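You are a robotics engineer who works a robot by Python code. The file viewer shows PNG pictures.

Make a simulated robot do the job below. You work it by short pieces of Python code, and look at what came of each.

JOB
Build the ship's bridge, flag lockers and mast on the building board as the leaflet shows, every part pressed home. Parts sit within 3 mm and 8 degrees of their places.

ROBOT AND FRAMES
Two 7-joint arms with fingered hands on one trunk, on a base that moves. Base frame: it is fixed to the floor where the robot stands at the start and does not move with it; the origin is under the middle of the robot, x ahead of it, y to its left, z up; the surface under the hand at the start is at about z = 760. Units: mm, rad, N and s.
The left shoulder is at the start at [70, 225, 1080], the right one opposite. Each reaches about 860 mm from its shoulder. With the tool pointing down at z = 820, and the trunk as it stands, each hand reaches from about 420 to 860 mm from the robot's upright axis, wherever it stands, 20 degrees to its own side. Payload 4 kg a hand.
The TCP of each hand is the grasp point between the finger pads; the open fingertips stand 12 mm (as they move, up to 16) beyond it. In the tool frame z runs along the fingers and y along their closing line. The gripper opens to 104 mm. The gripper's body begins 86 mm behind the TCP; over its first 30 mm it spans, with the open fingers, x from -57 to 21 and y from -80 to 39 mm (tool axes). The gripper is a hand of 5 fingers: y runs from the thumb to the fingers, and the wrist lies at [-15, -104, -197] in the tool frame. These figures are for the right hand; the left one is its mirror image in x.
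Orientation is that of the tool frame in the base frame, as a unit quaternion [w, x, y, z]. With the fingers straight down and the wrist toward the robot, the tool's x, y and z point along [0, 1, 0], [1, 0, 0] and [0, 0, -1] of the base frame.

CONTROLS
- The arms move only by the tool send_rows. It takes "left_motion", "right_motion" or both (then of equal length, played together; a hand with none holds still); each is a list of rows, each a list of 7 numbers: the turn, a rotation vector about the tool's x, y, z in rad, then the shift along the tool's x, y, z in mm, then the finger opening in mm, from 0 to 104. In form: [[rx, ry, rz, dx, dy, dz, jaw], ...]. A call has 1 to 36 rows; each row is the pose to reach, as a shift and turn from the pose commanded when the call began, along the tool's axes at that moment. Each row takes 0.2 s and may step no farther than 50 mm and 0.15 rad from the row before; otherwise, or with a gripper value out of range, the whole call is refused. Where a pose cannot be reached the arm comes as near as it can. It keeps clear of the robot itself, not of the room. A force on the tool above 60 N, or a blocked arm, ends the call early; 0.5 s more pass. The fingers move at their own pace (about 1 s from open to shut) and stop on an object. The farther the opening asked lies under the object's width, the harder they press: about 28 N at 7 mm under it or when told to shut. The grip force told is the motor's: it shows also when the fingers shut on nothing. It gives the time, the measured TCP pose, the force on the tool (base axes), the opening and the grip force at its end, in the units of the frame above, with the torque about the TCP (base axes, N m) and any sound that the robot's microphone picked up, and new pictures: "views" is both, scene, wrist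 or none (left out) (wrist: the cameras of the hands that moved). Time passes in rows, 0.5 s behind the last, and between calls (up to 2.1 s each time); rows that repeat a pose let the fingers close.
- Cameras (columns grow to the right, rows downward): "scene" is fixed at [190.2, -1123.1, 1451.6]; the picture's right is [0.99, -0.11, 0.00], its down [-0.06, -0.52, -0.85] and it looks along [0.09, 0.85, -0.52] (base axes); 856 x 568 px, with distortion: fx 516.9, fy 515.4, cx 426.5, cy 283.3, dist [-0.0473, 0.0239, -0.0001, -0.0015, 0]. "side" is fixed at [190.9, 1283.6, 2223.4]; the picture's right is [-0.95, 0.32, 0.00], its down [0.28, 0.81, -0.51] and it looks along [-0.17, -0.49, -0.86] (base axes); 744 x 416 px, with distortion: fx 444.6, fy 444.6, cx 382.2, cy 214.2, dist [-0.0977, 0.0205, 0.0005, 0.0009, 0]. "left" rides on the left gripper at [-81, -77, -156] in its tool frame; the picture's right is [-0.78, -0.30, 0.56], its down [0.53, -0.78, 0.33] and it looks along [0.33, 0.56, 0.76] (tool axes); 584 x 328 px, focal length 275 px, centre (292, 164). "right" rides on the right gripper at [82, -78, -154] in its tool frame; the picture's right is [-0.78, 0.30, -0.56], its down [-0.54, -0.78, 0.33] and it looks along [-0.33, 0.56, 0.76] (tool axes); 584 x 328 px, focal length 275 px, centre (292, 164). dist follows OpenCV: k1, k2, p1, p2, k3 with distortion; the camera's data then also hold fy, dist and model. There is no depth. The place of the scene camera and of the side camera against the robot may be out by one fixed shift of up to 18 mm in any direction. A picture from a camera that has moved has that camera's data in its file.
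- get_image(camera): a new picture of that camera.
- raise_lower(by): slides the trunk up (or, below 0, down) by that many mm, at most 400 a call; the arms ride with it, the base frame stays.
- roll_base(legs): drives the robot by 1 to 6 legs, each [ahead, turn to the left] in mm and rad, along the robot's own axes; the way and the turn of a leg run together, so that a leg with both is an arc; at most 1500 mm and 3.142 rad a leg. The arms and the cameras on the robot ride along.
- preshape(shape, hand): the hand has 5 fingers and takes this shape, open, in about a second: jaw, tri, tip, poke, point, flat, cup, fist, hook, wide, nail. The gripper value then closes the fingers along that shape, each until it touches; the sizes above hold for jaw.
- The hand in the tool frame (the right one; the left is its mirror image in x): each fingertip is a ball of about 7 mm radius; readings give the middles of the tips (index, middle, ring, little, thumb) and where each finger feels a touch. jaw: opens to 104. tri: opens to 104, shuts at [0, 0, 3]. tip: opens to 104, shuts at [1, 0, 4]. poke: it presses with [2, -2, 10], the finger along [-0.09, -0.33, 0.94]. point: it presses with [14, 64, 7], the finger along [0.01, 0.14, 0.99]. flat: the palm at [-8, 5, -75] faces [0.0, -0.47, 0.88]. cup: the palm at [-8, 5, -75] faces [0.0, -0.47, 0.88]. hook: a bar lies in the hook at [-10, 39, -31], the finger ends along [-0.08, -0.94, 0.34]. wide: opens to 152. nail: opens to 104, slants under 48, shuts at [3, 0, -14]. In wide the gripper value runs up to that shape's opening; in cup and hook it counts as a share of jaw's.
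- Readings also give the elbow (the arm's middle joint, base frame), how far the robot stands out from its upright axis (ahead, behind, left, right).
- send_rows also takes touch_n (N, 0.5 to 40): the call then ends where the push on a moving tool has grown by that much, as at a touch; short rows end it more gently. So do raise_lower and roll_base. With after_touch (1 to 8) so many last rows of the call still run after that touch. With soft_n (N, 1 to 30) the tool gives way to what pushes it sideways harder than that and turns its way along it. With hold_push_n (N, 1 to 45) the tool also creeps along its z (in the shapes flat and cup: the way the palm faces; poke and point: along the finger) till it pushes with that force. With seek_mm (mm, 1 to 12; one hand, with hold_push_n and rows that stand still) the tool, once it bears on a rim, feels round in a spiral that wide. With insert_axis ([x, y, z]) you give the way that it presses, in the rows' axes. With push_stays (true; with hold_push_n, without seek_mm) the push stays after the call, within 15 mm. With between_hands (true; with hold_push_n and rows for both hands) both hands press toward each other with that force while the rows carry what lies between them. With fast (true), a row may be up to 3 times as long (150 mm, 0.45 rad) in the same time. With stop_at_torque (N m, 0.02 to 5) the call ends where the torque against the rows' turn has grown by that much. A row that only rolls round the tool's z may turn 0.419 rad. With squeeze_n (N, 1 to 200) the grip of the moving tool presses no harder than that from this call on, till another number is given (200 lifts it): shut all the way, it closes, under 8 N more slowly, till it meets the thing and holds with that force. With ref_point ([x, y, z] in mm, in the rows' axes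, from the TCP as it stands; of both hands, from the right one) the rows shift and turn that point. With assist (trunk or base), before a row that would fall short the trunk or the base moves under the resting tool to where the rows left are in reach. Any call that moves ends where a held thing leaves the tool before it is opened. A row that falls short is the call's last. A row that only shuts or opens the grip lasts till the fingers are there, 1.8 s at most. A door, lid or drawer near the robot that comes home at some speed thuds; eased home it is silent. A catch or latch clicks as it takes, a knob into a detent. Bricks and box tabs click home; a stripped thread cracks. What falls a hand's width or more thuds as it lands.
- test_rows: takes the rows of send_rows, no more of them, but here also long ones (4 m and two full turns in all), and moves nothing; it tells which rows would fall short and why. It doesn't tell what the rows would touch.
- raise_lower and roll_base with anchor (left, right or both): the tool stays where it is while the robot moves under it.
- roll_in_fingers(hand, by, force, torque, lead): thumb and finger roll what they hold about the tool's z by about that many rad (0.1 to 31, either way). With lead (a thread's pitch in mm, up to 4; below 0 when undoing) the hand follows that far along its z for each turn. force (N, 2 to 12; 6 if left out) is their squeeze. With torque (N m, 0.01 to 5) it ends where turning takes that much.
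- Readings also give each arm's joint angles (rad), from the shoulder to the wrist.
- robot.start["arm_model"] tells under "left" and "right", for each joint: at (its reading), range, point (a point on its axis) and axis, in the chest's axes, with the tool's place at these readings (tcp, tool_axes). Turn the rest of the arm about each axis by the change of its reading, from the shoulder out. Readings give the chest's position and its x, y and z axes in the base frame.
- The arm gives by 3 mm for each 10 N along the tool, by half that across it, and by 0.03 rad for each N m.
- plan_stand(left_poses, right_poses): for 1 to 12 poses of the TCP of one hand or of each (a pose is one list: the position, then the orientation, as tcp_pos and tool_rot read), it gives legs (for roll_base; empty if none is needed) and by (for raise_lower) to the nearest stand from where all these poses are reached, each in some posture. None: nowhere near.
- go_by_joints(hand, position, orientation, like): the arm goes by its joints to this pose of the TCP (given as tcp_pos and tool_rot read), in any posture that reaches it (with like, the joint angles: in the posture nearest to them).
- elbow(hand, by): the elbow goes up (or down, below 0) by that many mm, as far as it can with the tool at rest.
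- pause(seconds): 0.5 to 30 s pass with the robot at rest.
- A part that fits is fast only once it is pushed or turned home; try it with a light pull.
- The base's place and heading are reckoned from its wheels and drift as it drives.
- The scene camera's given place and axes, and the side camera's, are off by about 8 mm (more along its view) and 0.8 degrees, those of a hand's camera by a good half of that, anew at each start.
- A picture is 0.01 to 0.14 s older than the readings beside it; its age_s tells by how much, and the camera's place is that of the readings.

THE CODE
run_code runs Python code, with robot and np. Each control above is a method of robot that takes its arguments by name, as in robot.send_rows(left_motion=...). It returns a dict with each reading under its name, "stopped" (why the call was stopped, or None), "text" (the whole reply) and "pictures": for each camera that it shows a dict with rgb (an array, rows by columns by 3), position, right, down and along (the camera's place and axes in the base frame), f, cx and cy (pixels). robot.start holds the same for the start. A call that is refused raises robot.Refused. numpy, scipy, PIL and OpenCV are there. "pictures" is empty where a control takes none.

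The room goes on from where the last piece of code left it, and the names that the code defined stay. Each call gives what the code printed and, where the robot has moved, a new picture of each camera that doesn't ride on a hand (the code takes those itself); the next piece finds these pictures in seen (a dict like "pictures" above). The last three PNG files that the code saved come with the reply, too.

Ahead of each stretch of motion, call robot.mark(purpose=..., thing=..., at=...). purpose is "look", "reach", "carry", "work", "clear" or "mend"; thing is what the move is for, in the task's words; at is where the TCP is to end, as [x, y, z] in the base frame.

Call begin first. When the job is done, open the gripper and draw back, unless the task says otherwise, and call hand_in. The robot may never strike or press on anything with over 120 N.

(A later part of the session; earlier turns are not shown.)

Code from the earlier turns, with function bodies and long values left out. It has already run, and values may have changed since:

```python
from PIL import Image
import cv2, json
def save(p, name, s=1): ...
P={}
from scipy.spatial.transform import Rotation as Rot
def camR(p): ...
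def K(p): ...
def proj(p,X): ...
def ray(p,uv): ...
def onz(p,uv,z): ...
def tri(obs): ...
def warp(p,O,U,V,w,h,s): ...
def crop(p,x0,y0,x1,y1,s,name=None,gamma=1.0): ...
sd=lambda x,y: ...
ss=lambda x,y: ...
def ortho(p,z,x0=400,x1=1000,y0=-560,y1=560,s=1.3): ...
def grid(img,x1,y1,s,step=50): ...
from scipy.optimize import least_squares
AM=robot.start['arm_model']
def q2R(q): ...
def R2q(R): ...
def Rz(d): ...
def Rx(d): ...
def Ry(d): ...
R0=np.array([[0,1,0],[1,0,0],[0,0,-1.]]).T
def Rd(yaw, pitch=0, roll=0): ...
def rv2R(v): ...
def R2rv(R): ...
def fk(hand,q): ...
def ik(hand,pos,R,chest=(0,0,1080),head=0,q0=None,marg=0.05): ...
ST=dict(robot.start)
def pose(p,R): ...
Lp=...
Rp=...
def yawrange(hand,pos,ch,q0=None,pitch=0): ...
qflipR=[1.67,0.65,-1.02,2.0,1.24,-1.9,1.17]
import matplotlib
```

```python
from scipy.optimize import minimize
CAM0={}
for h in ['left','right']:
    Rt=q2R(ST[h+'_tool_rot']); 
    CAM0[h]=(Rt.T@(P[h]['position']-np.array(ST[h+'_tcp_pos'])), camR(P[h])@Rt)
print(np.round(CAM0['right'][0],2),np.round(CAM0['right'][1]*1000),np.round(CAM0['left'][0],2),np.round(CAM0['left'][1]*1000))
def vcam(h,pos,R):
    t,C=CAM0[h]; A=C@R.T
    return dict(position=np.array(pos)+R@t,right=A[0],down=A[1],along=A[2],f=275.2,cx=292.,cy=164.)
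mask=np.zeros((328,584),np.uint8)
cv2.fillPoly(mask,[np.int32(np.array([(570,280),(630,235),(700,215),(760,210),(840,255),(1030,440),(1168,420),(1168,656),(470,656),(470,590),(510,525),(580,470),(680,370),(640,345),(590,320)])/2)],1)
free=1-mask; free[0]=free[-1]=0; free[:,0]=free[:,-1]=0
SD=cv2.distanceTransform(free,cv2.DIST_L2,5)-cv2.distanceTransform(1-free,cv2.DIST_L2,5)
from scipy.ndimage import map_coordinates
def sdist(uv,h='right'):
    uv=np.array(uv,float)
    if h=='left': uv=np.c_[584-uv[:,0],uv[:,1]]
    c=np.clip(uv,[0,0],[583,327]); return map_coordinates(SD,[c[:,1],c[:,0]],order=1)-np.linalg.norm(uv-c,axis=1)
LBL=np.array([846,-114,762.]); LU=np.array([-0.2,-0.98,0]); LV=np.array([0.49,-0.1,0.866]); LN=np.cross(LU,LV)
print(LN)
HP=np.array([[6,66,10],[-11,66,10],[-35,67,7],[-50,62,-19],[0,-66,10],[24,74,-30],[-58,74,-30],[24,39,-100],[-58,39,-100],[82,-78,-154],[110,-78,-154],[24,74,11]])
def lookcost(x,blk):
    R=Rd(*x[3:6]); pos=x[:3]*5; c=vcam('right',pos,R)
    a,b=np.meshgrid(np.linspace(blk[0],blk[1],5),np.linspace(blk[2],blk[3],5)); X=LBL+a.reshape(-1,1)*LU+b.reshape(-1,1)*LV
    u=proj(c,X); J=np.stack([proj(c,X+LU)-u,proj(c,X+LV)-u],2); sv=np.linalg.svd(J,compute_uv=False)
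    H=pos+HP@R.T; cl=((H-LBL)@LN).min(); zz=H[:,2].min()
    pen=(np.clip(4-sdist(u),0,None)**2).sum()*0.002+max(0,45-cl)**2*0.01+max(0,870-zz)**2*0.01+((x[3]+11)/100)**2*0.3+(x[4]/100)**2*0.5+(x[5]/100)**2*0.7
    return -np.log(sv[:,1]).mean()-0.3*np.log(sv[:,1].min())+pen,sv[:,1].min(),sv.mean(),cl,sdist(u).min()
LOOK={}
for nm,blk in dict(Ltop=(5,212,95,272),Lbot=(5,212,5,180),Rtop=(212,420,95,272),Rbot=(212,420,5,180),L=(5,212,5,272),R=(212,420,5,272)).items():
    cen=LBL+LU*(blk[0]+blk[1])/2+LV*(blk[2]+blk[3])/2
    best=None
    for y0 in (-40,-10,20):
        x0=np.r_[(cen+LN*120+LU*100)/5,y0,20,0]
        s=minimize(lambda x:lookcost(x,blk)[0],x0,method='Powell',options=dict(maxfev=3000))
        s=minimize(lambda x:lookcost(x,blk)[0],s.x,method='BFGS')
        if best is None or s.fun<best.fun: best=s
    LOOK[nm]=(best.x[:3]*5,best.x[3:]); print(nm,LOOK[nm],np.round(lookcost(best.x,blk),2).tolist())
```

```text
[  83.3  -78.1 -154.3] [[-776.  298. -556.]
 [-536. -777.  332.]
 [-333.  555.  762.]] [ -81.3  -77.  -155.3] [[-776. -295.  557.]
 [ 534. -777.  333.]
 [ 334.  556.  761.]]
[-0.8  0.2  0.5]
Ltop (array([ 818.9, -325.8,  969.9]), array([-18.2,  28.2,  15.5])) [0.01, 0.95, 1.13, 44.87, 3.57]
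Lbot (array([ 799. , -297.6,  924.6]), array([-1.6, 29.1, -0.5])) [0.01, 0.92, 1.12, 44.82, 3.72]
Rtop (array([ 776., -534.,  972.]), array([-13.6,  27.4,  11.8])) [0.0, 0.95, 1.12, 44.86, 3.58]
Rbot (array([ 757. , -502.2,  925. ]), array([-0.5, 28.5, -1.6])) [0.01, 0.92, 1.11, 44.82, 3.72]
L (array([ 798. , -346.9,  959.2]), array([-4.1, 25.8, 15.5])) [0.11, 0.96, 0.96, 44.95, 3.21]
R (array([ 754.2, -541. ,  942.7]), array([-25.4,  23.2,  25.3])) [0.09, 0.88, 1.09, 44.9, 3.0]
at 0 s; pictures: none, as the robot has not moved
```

```python
q0=np.array(ST['right_joint angles']); ch=np.array([140,0,1080.])
def simj(hand,q0,q1,ch,n=11):
    for s in np.linspace(0,1,n):
        p,R,pts,_=fk(hand,q0+(q1-q0)*s); print(round(s,1),p+ch,'z axis',np.round(R[:,2]*100),'elbow',pts[3]+ch,'wrist',pts[5]+ch)
for pos,R in [([700,-300,1030],Rd(-4,26,15)),([798,-347,959],Rd(-4,26,15))]:
    q1,e=ik('right',pos,R,ch,q0=[1.1,0.8,-0.6,1.8,1.0,-1.5,0.5]); print(np.round(q1*100)/100,e)
    simj('right',q0,q1,ch)
    q1,e=ik('right',pos,R,ch,q0=q0); print(np.round(q1*100)/100,e)
```

```text
[ 0.7  1.1 -0.2  2.1  0.9 -1.2  0.8] 0.0009965436698221853
0.0 [ 630.9 -132.  1077.5] z axis [  -0.    0. -100.] elbow [ 480.6 -410.9 1117.3] wrist [ 526.5 -147.1 1274.8]
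0.1 [ 593.8  -57.  1079.1] z axis [-22.  47. -86.] elbow [ 474.5 -422.8 1091.9] wrist [ 534.2 -170.3 1262.6]
0.2 [ 551.6   -6.6 1127.2] z axis [-42.  80. -43.] elbow [ 465.4 -434.4 1068. ] wrist [ 540.2 -193.6 1249.4]
0.3 [ 530.4    4.5 1206.1] z axis [-45.  88.  14.] elbow [ 453.7 -445.6 1046. ] wrist [ 544.4 -216.8 1235.5]
0.4 [ 544.9  -25.5 1285.9] z axis [-22.  72.  65.] elbow [ 439.7 -456.5 1026.2] wrist [ 546.4 -239.6 1221.4]
0.5 [ 592.8  -85.2 1336.6] z axis [19. 42. 89.] elbow [ 423.7 -466.9 1009. ] wrist [ 546.4 -261.7 1207.4]
0.6 [ 657.2 -156.3 1339.7] z axis [63. 11. 77.] elbow [ 406.2 -476.9  994.4] wrist [ 544.4 -282.9 1193.8]
0.7 [ 715.4 -220.8 1293.8] z axis [93. -7. 35.] elbow [ 387.4 -486.4  982.8] wrist [ 540.4 -302.9 1181.3]
0.8 [ 747.6 -266.9 1212.7] z axis [ 98.  -8. -17.] elbow [ 368.  -495.3  974.1] wrist [ 534.9 -321.3 1169.9]
0.9 [ 742.7 -291.7 1117.7] z axis [ 79.   4. -61.] elbow [ 348.2 -503.8  968.4] wrist [ 528.  -338.2 1160.1]
1.0 [ 700. -300. 1030.] z axis [ 44.  23. -87.] elbow [ 328.6 -511.6  965.8] wrist [ 520.2 -353.1 1151.9]
[ 0.8  1.2 -0.4  2.1 -2.2  1.1 -2.3] 0.005198274175606473
[ 0.7  0.9 -0.4  1.7  0.9 -0.9  0.5] 0.0006190593579363258
0.0 [ 630.9 -132.  1077.5] z axis [  -0.    0. -100.] elbow [ 480.6 -410.9 1117.3] wrist [ 526.5 -147.1 1274.8]
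0.1 [ 602.6  -62.6 1074. ] z axis [-23.  44. -87.] elbow [ 476.7 -419.7 1092.6] wrist [ 546.  -169.  1262.4]
0.2 [ 573.9  -12.7 1114.4] z axis [-42.  77. -47.] elbow [ 470.2 -428.4 1069. ] wrist [ 564.1 -192.2 1247.5]
0.3 [ 568.3    2.4 1185.4] z axis [-44.  90.   9.] elbow [ 461.4 -436.9 1046.6] wrist [ 580.2 -216.4 1230.4]
0.4 [ 598.3  -23.  1259. ] z axis [-20.  78.  60.] elbow [ 450.4 -445.2 1025.9] wrist [ 594.1 -241.5 1211.3]
0.5 [ 660.   -82.8 1304.7] z axis [21. 48. 85.] elbow [ 437.5 -453.3 1006.9] wrist [ 605.4 -267.3 1190.6]
0.6 [ 735.4 -161.5 1302.3] z axis [64. 14. 75.] elbow [ 423.  -461.1  990. ] wrist [ 613.8 -293.6 1168.9]
0.7 [ 801.3 -239.7 1248.7] z axis [ 93. -10.  36.] elbow [ 407.  -468.8  975.2] wrist [ 619.3 -320.2 1146.6]
0.8 [ 838.1 -301.1 1157.8] z axis [ 97. -16. -17.] elbow [ 390.  -476.2  962.7] wrist [ 621.8 -347.  1124.1]
0.9 [ 836.5 -336.7 1053.1] z axis [ 78.  -3. -63.] elbow [ 372.1 -483.3  952.6] wrist [ 621.4 -373.7 1102.1]
1.0 [ 798. -347.  959.] z axis [ 44.  23. -87.] elbow [ 353.8 -490.2  944.9] wrist [ 618.2 -400.1 1080.9]
[ 1.1  1.2 -1.   1.7 -2.2  0.7 -2.4] 0.008677266608725054
at 0 s; pictures: none, as the robot has not moved
```

```python
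LOG=[]; PICS={}
CMD={h:[np.array(ST[h+'_tcp_pos']),q2R(ST[h+'_tool_rot']),104.] for h in ('left','right')}
def upd(r):
    for k,v in r.items():
        if k not in('pictures','text'): ST[k]=v
    LOG.append({k:v for k,v in r.items() if k!='pictures'})
    return r
def tcp(h): return np.array(ST[h+'_tcp_pos']),q2R(ST[h+'_tool_rot'])
def ypr(R):
    e=Rot.from_matrix(R@R0.T).as_euler('ZYX',degrees=True); return np.array([e[0],-e[1],e[2]])
def show(h,r=None):
    p,R=tcp(h)
    print(h,'t',ST['time'],'pos',p,'ypr',ypr(R),'F',ST[h+'_contact_force'],'M',ST[h+'_moment'],'gap',ST[h+'_finger_gap'],'grip',ST[h+'_grip_force'],'stopped',ST.get('stopped'))
    print('   q',ST[h+'_joint angles'],'chest',ST['chest position'])
def keep(name,h,p):
    p=dict(p); p['hand']=h
    if h in('left','right'):
        p['tp'],p['tR']=tcp(h); p['tips']=ST[h+'_fingertips']; p['q']=ST[h+'_joint angles']; p['chest']=ST['chest position']; p['base']=ST['robot x, y, heading']
    PICS[name]=p; return p
def snap(name,h): return keep(name,h,robot.get_image(camera=h)['pictures'][h])
for c in P: keep(c[0].upper()+'0' if c in('left','right') else c+'0',c,P[c])
tp=np.array([560,-300,1030.]); tR=Rd(-4,26,15)
q1,e=ik('right',tp,tR,(0,0,1080),q0=[0.9,0.9,-0.6,2.0,0.9,-1.2,0.8])
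robot.mark(purpose='look',thing='leaflet',at=tp.tolist())
try:
    r=upd(robot.go_by_joints(hand='right',position=tp.tolist(),orientation=R2q(tR),like=q1.tolist())); print(r['text']); CMD['right'][:2]=[tp,tR]
except robot.Refused as e: print('refused',e)
```

```text
time: 4.5
left_tcp_pos: [519.7, 321.0, 1055.0]
left_tool_rot: [0.0, 0.707, 0.707, 0.0]
left_contact_force: [-0.3, 0.3, 1.4]
left_moment: [0.01, -0.01, -0.02]
left_finger_gap: 103.6
left_grip_force: 0.2
left_shape: jaw
left_fingertips: [[-5.5, 58.2, 3.0], [10.4, 58.9, 3.9], [28.9, 60.3, 0.5], [42.3, 57.0, -18.7], [1.3, -58.8, 1.5]]
left_joint angles: [1.141, 0.831, -0.328, 1.913, 1.014, -2.011, 0.524]
left_elbow: [286.7, 465.0, 1000.9]
right_tcp_pos: [559.6, -299.3, 1029.5]
right_tool_rot: [0.077, 0.688, 0.679, 0.244]
right_contact_force: [0.3, 0.4, -0.2]
right_moment: [0.01, -0.01, 0.02]
right_finger_gap: 103.7
right_grip_force: 0.1
right_shape: jaw
right_fingertips: [[5.9, 58.2, 3.3], [-10.7, 58.8, 3.5], [-28.0, 60.1, 0.2], [-43.2, 57.6, -18.4], [0.0, -58.9, 2.1]]
right_joint angles: [0.829, 1.23, -0.447, 2.14, 0.956, -1.093, 0.89]
right_elbow: [169.6, -535.7, 1013.7]
trunk travel left (down, up): [-575.0, 365.0]
robot x, y, heading: [-1.3, 0.8, 0.001]
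stands out: [625.0, 270.0, 545.0, 611.0]
chest position: [0.1, -0.5, 1078.4]
chest axes: [[1.0, 0.0, -0.0001], [0.0, 1.0, 0.0], [0.0001, 0.0, 1.0]]
at 5 s; pictures: scene, side
```

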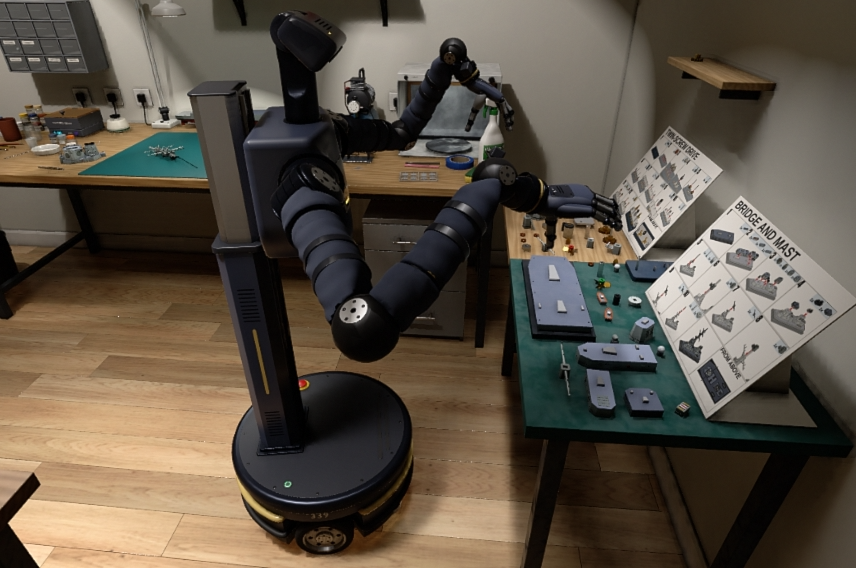

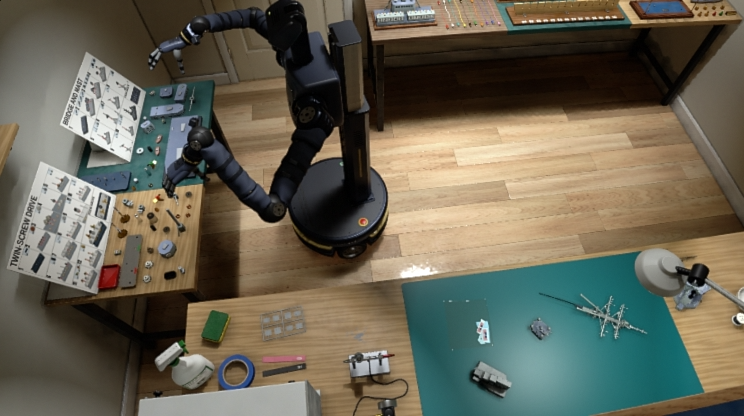

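```python
snap('R1','right')
robot.mark(purpose='reach',thing='parts on the tables',at=[700,-300,1030])
r=upd(robot.roll_base(legs=[[140,0]])); print(r['text'])
snap('R2','right'); snap('L2','left')
save(PICS['R1'],'a.png',2); save(PICS['R2'],'b.png',2); save(PICS['L2'],'c.png',2)
```

```text
time: 6.2
left_tcp_pos: [660.3, 319.3, 1053.2]
left_tool_rot: [0.0, 0.708, 0.706, -0.001]
left_contact_force: [-0.7, -0.2, 0.6]
left_moment: [-0.01, 0.04, -0.01]
left_finger_gap: 103.6
left_grip_force: 0.0
left_shape: jaw
left_fingertips: [[-5.5, 58.2, 3.0], [10.4, 58.9, 3.9], [28.9, 60.3, 0.5], [42.3, 57.0, -18.7], [1.3, -58.8, 1.5]]
left_joint angles: [1.141, 0.831, -0.328, 1.913, 1.014, -2.011, 0.524]
left_elbow: [425.0, 463.2, 1003.5]
right_tcp_pos: [698.9, -301.7, 1028.0]
right_tool_rot: [0.077, 0.688, 0.679, 0.244]
right_contact_force: [0.4, -0.2, 0.5]
right_moment: [0.0, 0.02, 0.0]
right_finger_gap: 103.7
right_grip_force: 0.1
right_shape: jaw
right_fingertips: [[5.9, 58.2, 3.3], [-10.7, 58.8, 3.5], [-28.0, 60.1, 0.2], [-43.2, 57.6, -18.4], [0.0, -58.9, 2.1]]
right_joint angles: [0.827, 1.232, -0.447, 2.14, 0.958, -1.089, 0.888]
right_elbow: [309.0, -534.6, 1011.5]
trunk travel left (down, up): [-574.0, 366.0]
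robot x, y, heading: [138.8, -2.1, -0.002]
stands out: [626.0, 270.0, 544.0, 612.0]
chest position: [141.6, -1.2, 1078.6]
chest axes: [[1.0, -0.0026, -0.0015], [0.0026, 1.0, 0.0], [0.0015, 0.0, 1.0]]
at 6 s; pictures: scene, side, a.png, b.png, c.png
```

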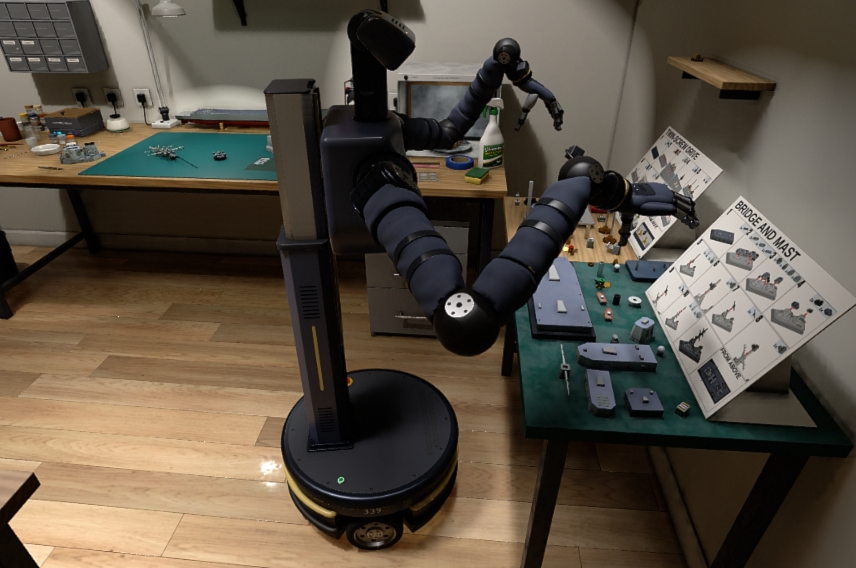

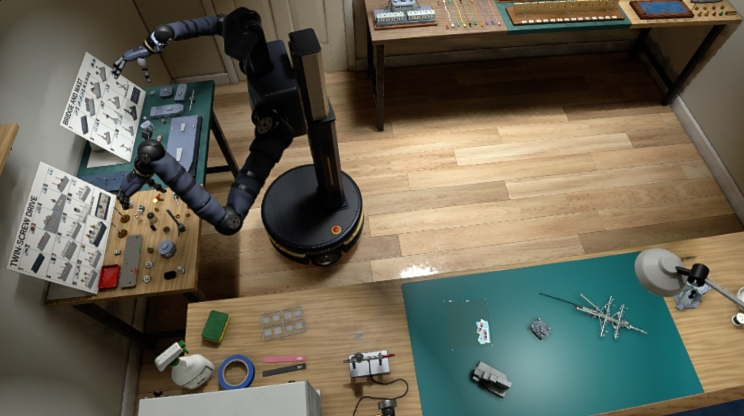

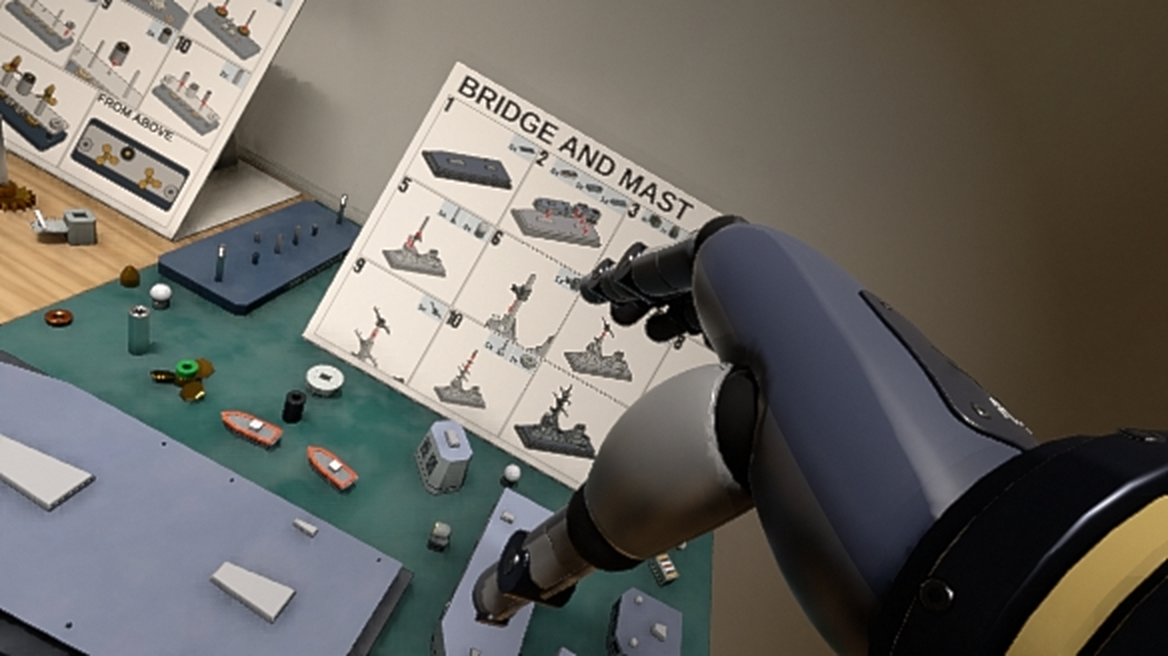

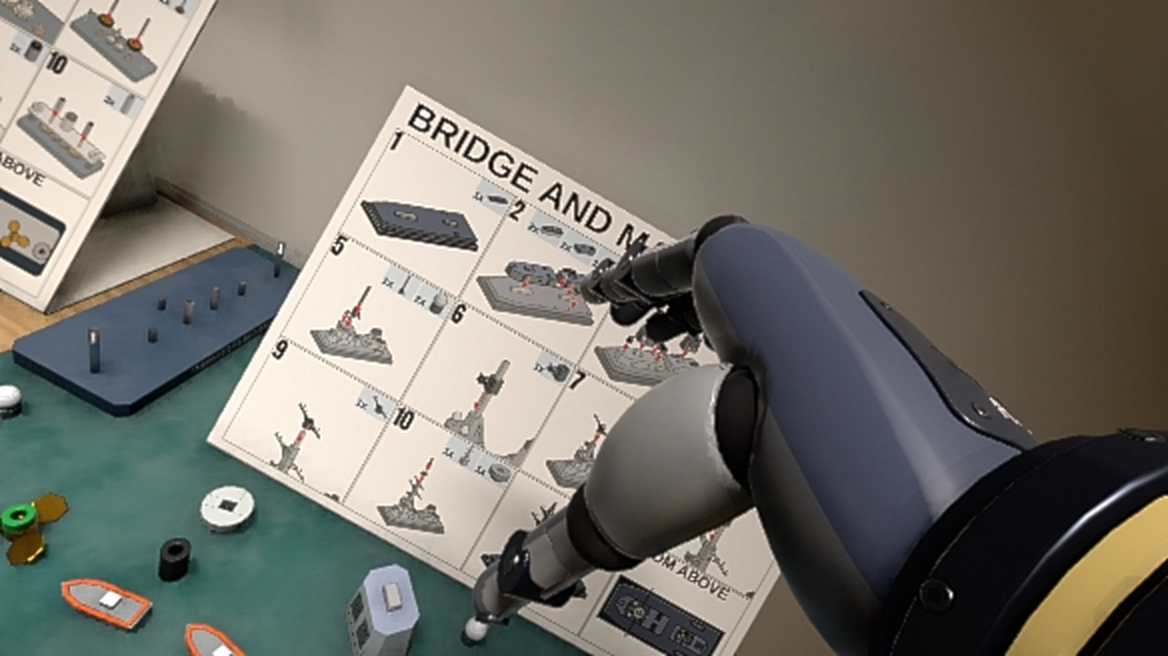

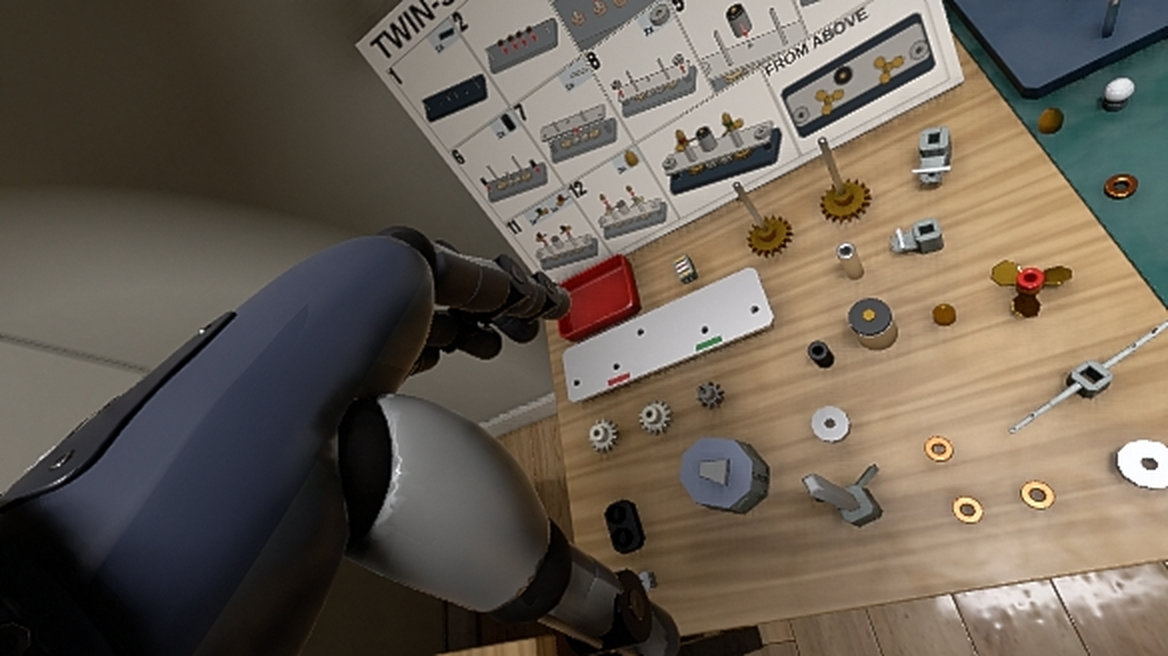

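```python
h2=lambda x,y:(x/2-0.25,y/2-0.25)
print('BL',tri([(PICS['R0'],h2(506,199)),(PICS['R1'],h2(303,335)),(PICS['R2'],h2(207,439))]))
print('TL',tri([(PICS['R1'],h2(459,62)),(PICS['R2'],h2(408,86))]))
print('TL',tri([(PICS['R1'],h2(459,62)),(PICS['R2'],h2(408,86)),(P['scene'],ss(1003,102))]))
from scipy.spatial.transform import Slerp
def path(h,wps,v=34.,w=0.11,blend=0.45,ease=True,start=None,nmin=2):
    """wps: list of (pos,R,jaw) (None keeps); returns list of poses, one a row, along a rounded path"""
    s0=start or CMD[h]; W=[(np.array(s0[0],float),s0[1],s0[2])]
    for x in wps:
        x=list(x)+[None]*(3-len(x)); W.append((W[-1][0] if x[0] is None else np.array(x[0],float),W[-1][1] if x[1] is None else x[1],W[-1][2] if x[2] is None else x[2]))
    L=[max(np.linalg.norm(b[0]-a[0])/v,np.linalg.norm(R2rv(a[1].T@b[1]))/w,abs(b[2]-a[2])/22,0.2) for a,b in zip(W,W[1:])]
    T=np.r_[0,np.cumsum(L)]
    def lin(t):
        i=min(max(np.searchsorted(T,t)-1,0),len(L)-1); s=np.clip((t-T[i])/L[i],0,1); a,b=W[i],W[i+1]
        return a[0]+(b[0]-a[0])*s, a[1]@rv2R(R2rv(a[1].T@b[1])*s), a[2]+(b[2]-a[2])*s
    def mix(a,b,s): return a[0]+(b[0]-a[0])*s, a[1]@rv2R(R2rv(a[1].T@b[1])*s), a[2]+(b[2]-a[2])*s
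    def at(t):
        for i in range(1,len(L)):
            d=min(blend*L[i-1],blend*L[i],1.3)
            if abs(t-T[i])<d:
                s=(t-T[i]+d)/(2*d); return mix(mix(lin(T[i]-d),W[i],s),mix(W[i],lin(T[i]+d),s),s)
        return lin(t)
    tot=T[-1]; ta=min(1.6,tot) if ease else 1e-6
    n=max(int(np.ceil(tot+ta-1e-6)),nmin); out=[]
    for k in range(1,n+1):
        t=k/n*(tot+ta)
        s=t*t/(2*ta) if t<ta else (tot-(tot+ta-t)**2/(2*ta) if t>tot else t-ta/2)
        out.append(at(s))
    out[-1]=W[-1]
    return out
def torows(h,poses,start=None):
    p0,Rc=(start or CMD[h])[:2]
    return [[float(x) for x in np.r_[R2rv(Rc.T@R),Rc.T@(p-p0),np.clip(j,0,104)]] for p,R,j in poses]
def send(mot,**kw):
    """mot: dict hand -> list of poses"""
    n=max(len(v) for v in mot.values())
    for h in mot: mot[h]=mot[h]+[mot[h][-1]]*(n-len(mot[h]))
    k=int(np.ceil(n/36)); sz=int(np.ceil(n/k))
    for i in range(0,n,sz):
        r=upd(robot.send_rows(**{h+'_motion':torows(h,v[i:i+sz]) for h,v in mot.items()},**kw))
        for h,v in mot.items():
            CMD[h]=list(v[i:i+sz][-1])
        if r['stopped']:
            print('STOPPED:',r['stopped']); break
    return r
def extra(r):
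    import re
    for l in r['text'].split('\n'):
        if not re.match(r'(time|left_|right_|trunk travel|robot x|stands out|chest )',l): print('  >>',l)
def go(h,wps,name=None,v=34.,w=0.11,blend=0.45,hold=0,**kw):
    ps=path(h,wps,v,w,blend); ps+= [ps[-1]]*hold
    r=send({h:ps},**kw); show(h); extra(r)
    if name: snap(name,h)
    return r
def test(h,wps):
    ps=path(h,wps,v=60,w=0.25,ease=False)
    print(robot.test_rows(**{h+'_motion':torows(h,ps[-36:])})['text'])
# after the drive, the commanded poses rode with the base
for h in CMD: CMD[h][:2]=list(tcp(h))
test('right',[([795,-347,960],Rd(-4,26,15)),([752,-541,945],Rd(-25,23,25))])
```

```text
BL (array([ 843.8, -109.2,  765.3]), [array([ 1.6, -1.4]), array([-1.2,  1.9]), array([-0.7,  0.1])])
TL (array([ 953.1, -149.7, 1036.7]), [array([0.4, 0.8]), array([-0.5, -1. ])])
TL (array([1006.4, -137.9, 1024.4]), [array([-0.7,  0.9]), array([ 1.2, -2. ]), array([-0.4,  0.6])])
every row is in reach
right fingertips at the last pose, as now bent (base frame): [[803.0, -558.0, 969.0], [800.0, -573.0, 962.0], [795.0, -590.0, 959.0], [779.0, -606.0, 968.0], [703.0, -518.0, 922.0]]
at 6 s; pictures: scene, side
```

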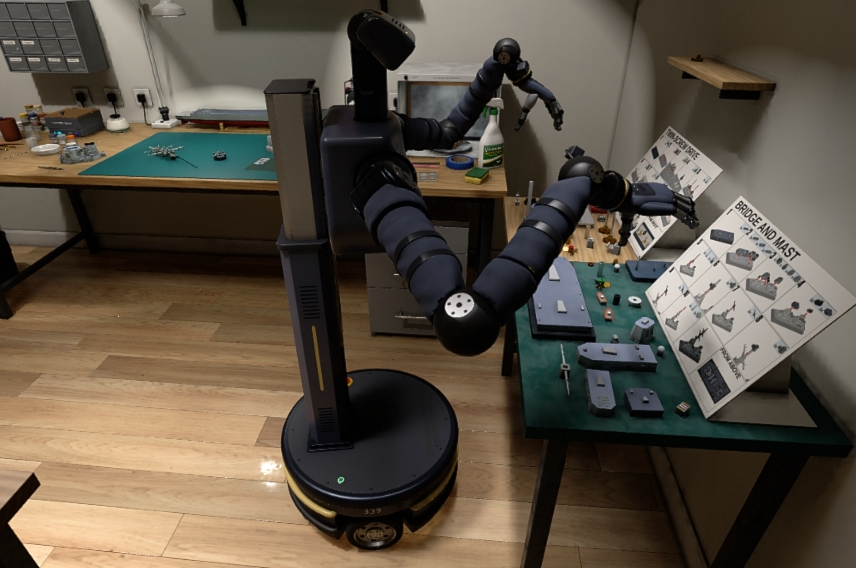

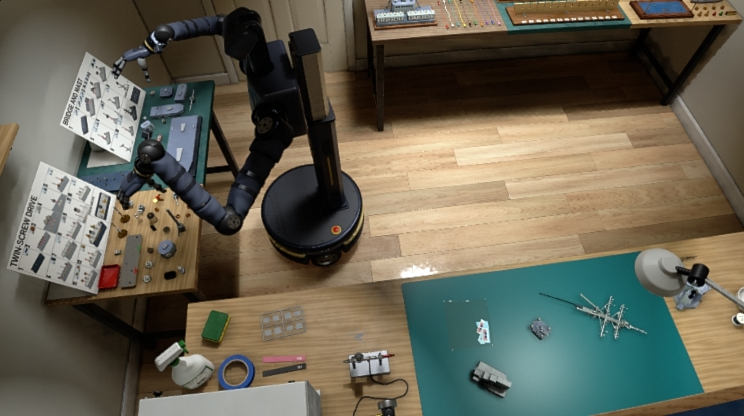

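```python
robot.mark(purpose='look',thing='leaflet',at=[793,-345,962])
go('right',[([793,-345,962],Rd(-4,26,15))],'R3')
robot.mark(purpose='look',thing='leaflet',at=[750,-541,946])
go('right',[([750,-541,946],Rd(-25,23,25))],'R4')
def leafimg(p,a0,a1,b0,b1,s):
    return warp(p,LBL+LU*a0+LV*b1,LU,-LV,a1-a0,b1-b0,s)
Image.fromarray(leafimg(PICS['R3'],-10,260,-10,290,4.5)).save('a.png')
Image.fromarray(leafimg(PICS['R4'],160,435,-10,290,4.5)).save('b.png')
save(PICS['R4'],'c.png',2)
```

```text
right t 7.8 pos [ 792.4 -344.8  963.3] ypr [-4.2 26.  15. ] F [0.5, 0.5, 0.8] M [0.0, -0.04, 0.01] gap 103.7 grip 0.2 stopped None
   q [0.817, 1.058, -0.539, 1.759, 0.92, -0.881, 0.625] chest [139.8, -1.1, 1078.9]
  >> right joints allow a turn about the tool's z of: [2.618, -2.967]
right t 9.9 pos [ 748.9 -541.5  948.1] ypr [-25.1  23.1  25.3] F [0.8, -0.1, -0.8] M [0.03, -0.01, -0.05] gap 103.7 grip 0.0 stopped None
   q [0.476, 1.421, -0.377, 1.552, 1.286, -0.548, 0.614] chest [139.8, -1.3, 1078.9]
  >> right joints allow a turn about the tool's z of: [2.618, 0.0]
at 10 s; pictures: scene, side, a.png, b.png, c.png
```

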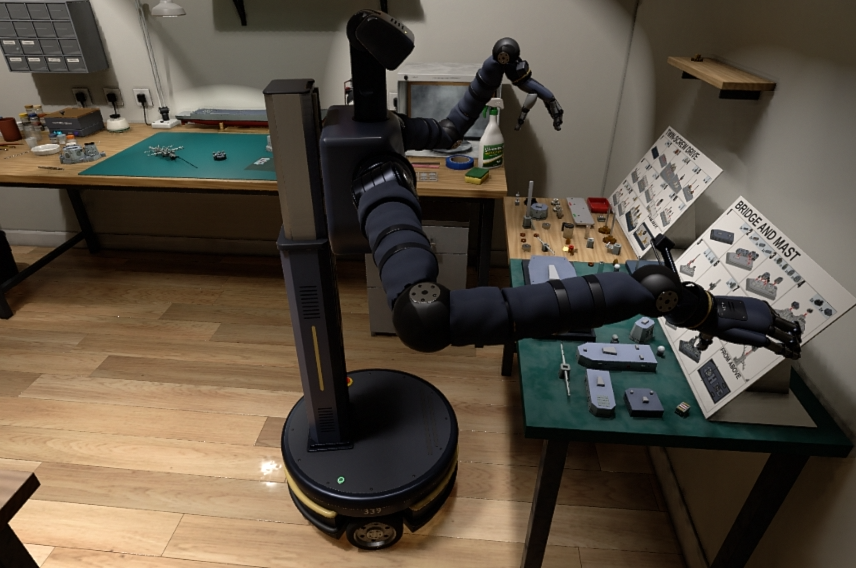

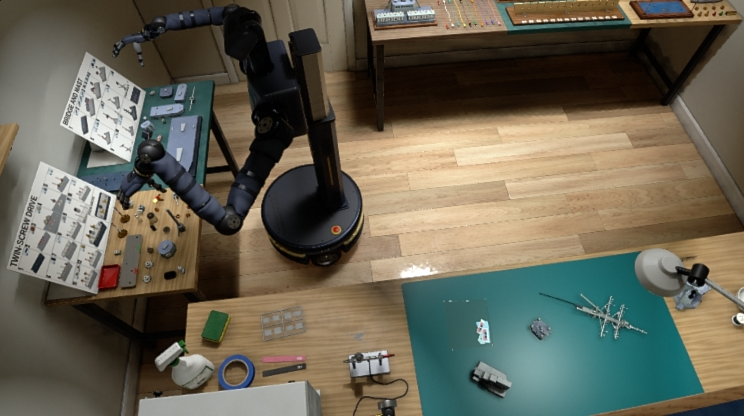

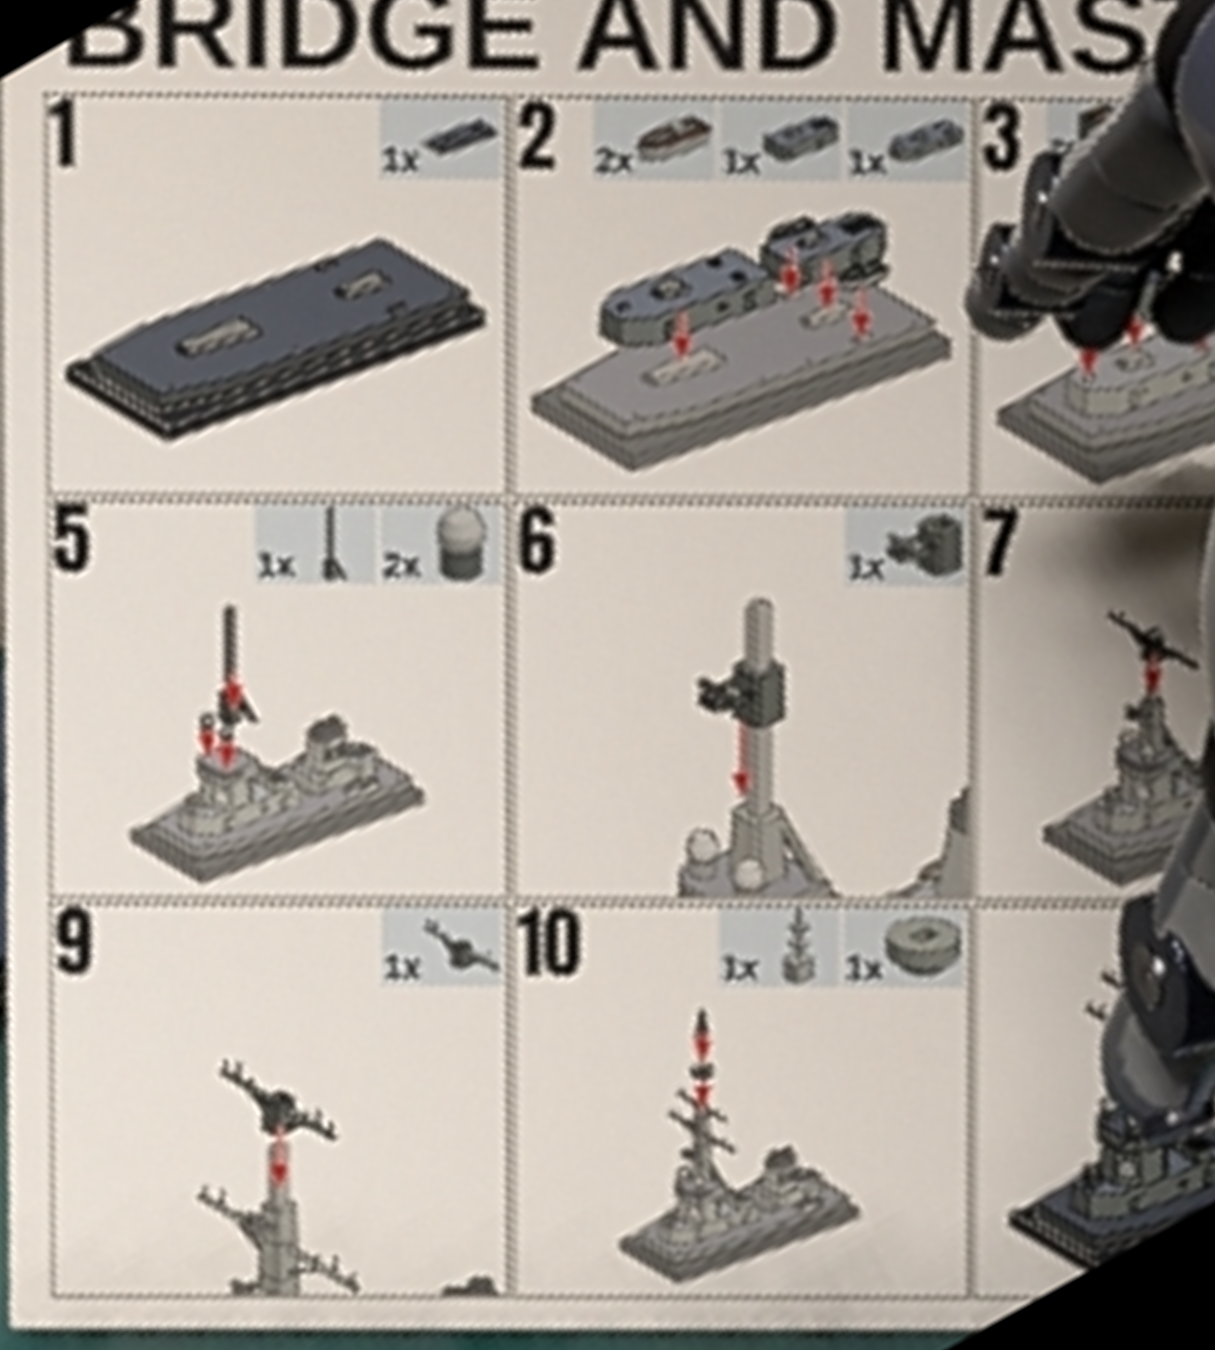

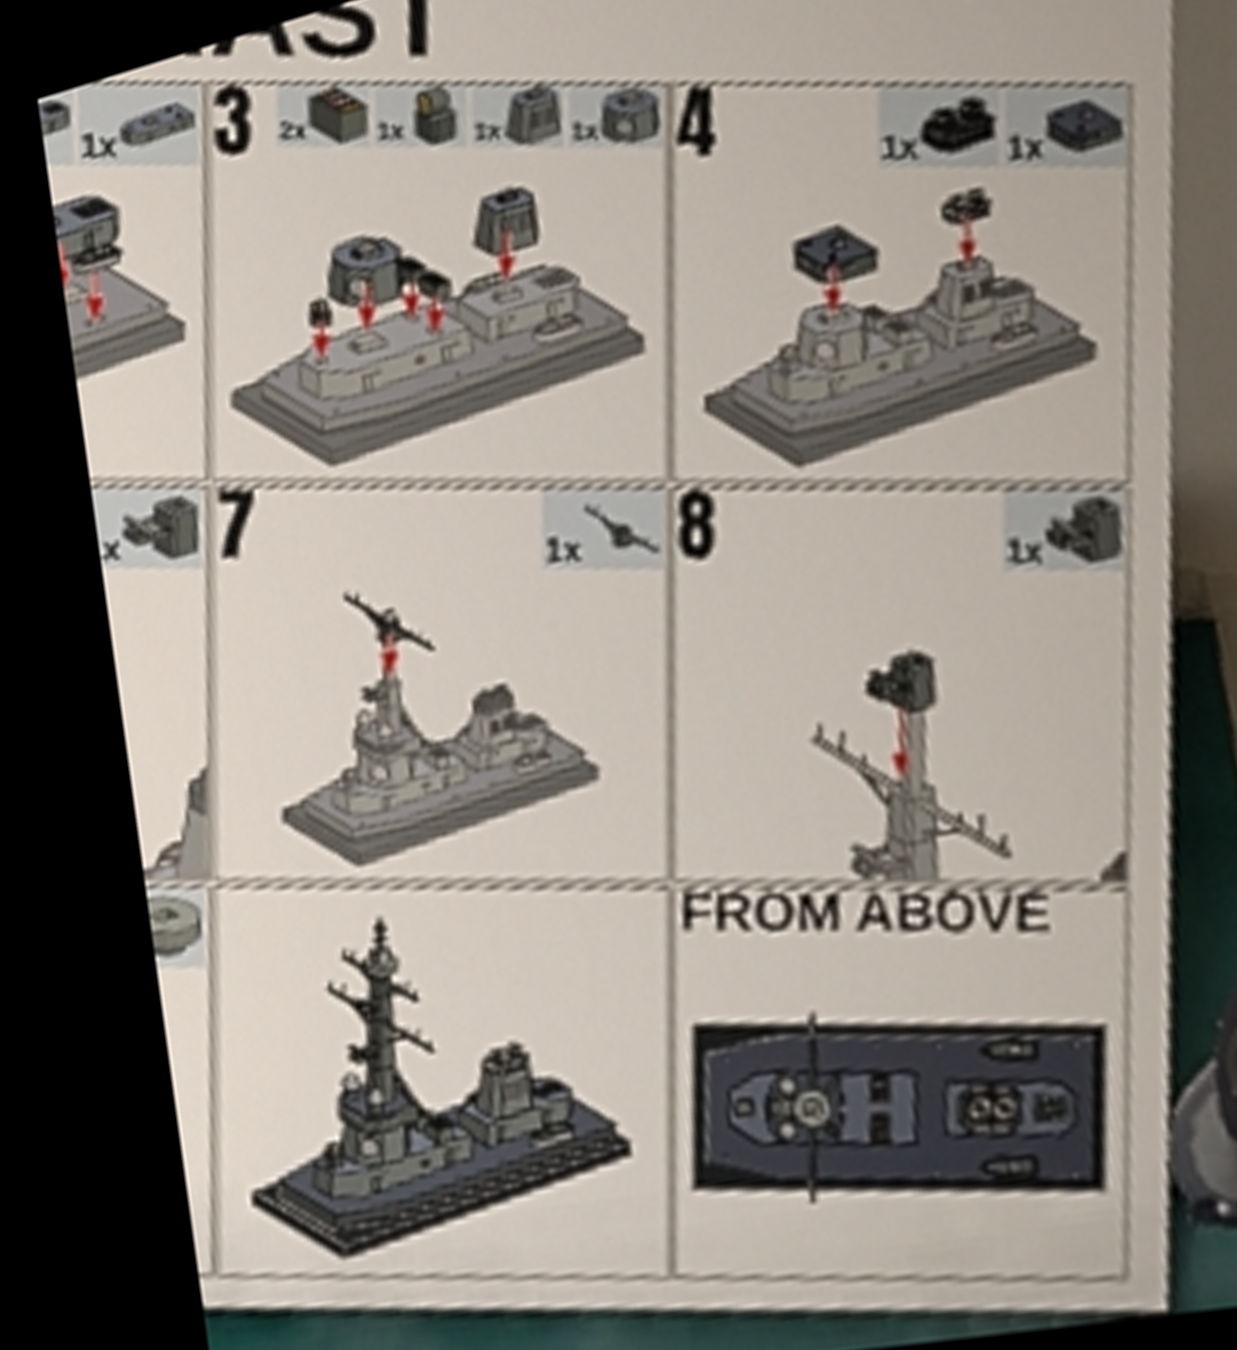

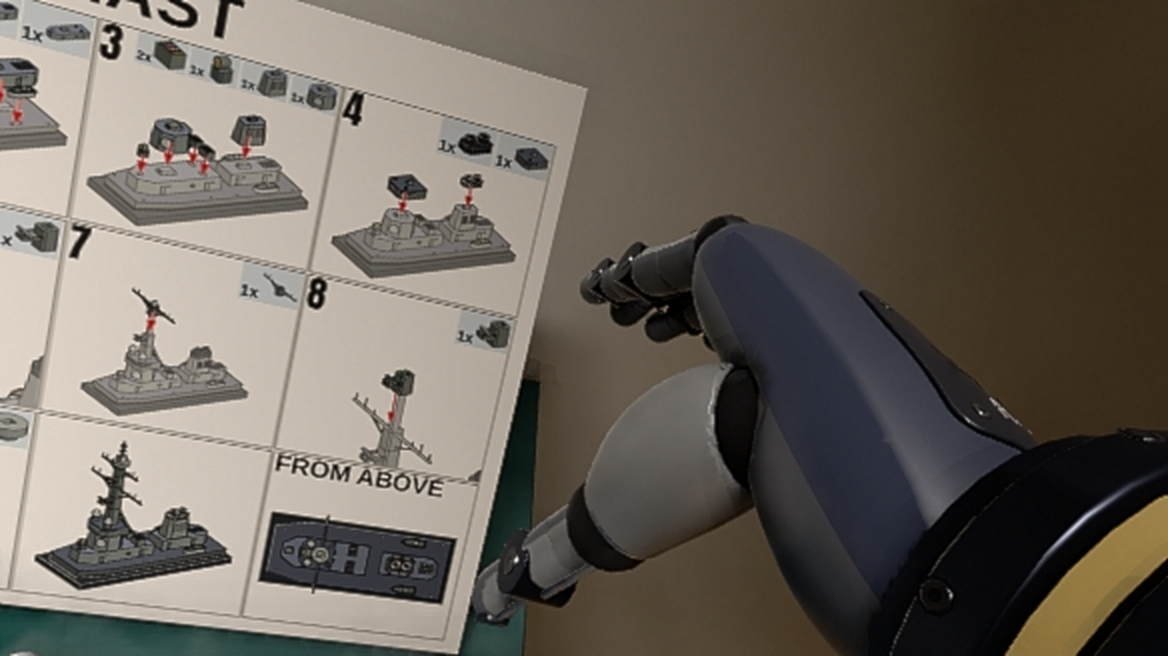

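```python
def L3(x0,y0,x1,y1,s): return leafimg(PICS['R3'],-10+x0/4.5,-10+x1/4.5,290-y1/4.5,290-y0/4.5,s)
def L4(x0,y0,x1,y1,s): return leafimg(PICS['R4'],160+x0/4.5,160+x1/4.5,290-y1/4.5,290-y0/4.5,s)
def tile(ims,cols,name=None):
    ims=[np.array(i) for i in ims]
    H=max(i.shape[0] for i in ims); W=max(i.shape[1] for i in ims); rows=-(-len(ims)//cols)
    o=np.zeros((rows*(H+4),cols*(W+4),3),np.uint8)
    for k,i in enumerate(ims): o[k//cols*(H+4):k//cols*(H+4)+i.shape[0],k%cols*(W+4):k%cols*(W+4)+i.shape[1]]=i
    if name: Image.fromarray(o).save(name)
    return o
g=lambda a,gm=0.7:(255*(a/255.)**gm).astype(np.uint8)
tile([g(L3(850,495,975,595,18)),g(L4(85,480,210,580,18)),g(L4(1005,480,1130,580,18)),g(L3(680,640,805,740,18)),g(L4(835,635,960,735,18)),g(L4(835,780,960,880,18))],3,'a.png')
tile([g(L4(240,900,650,1270,8)),g(L4(690,930,1120,1270,8)),g(L4(220,80,670,470,7.5)),g(L4(680,80,1130,470,7.5))],2,'b.png')
crop(PICS['L2'],420,50,500,140,10,'c.png')
```

```text
at 10 s; pictures: a.png, b.png, c.png
```

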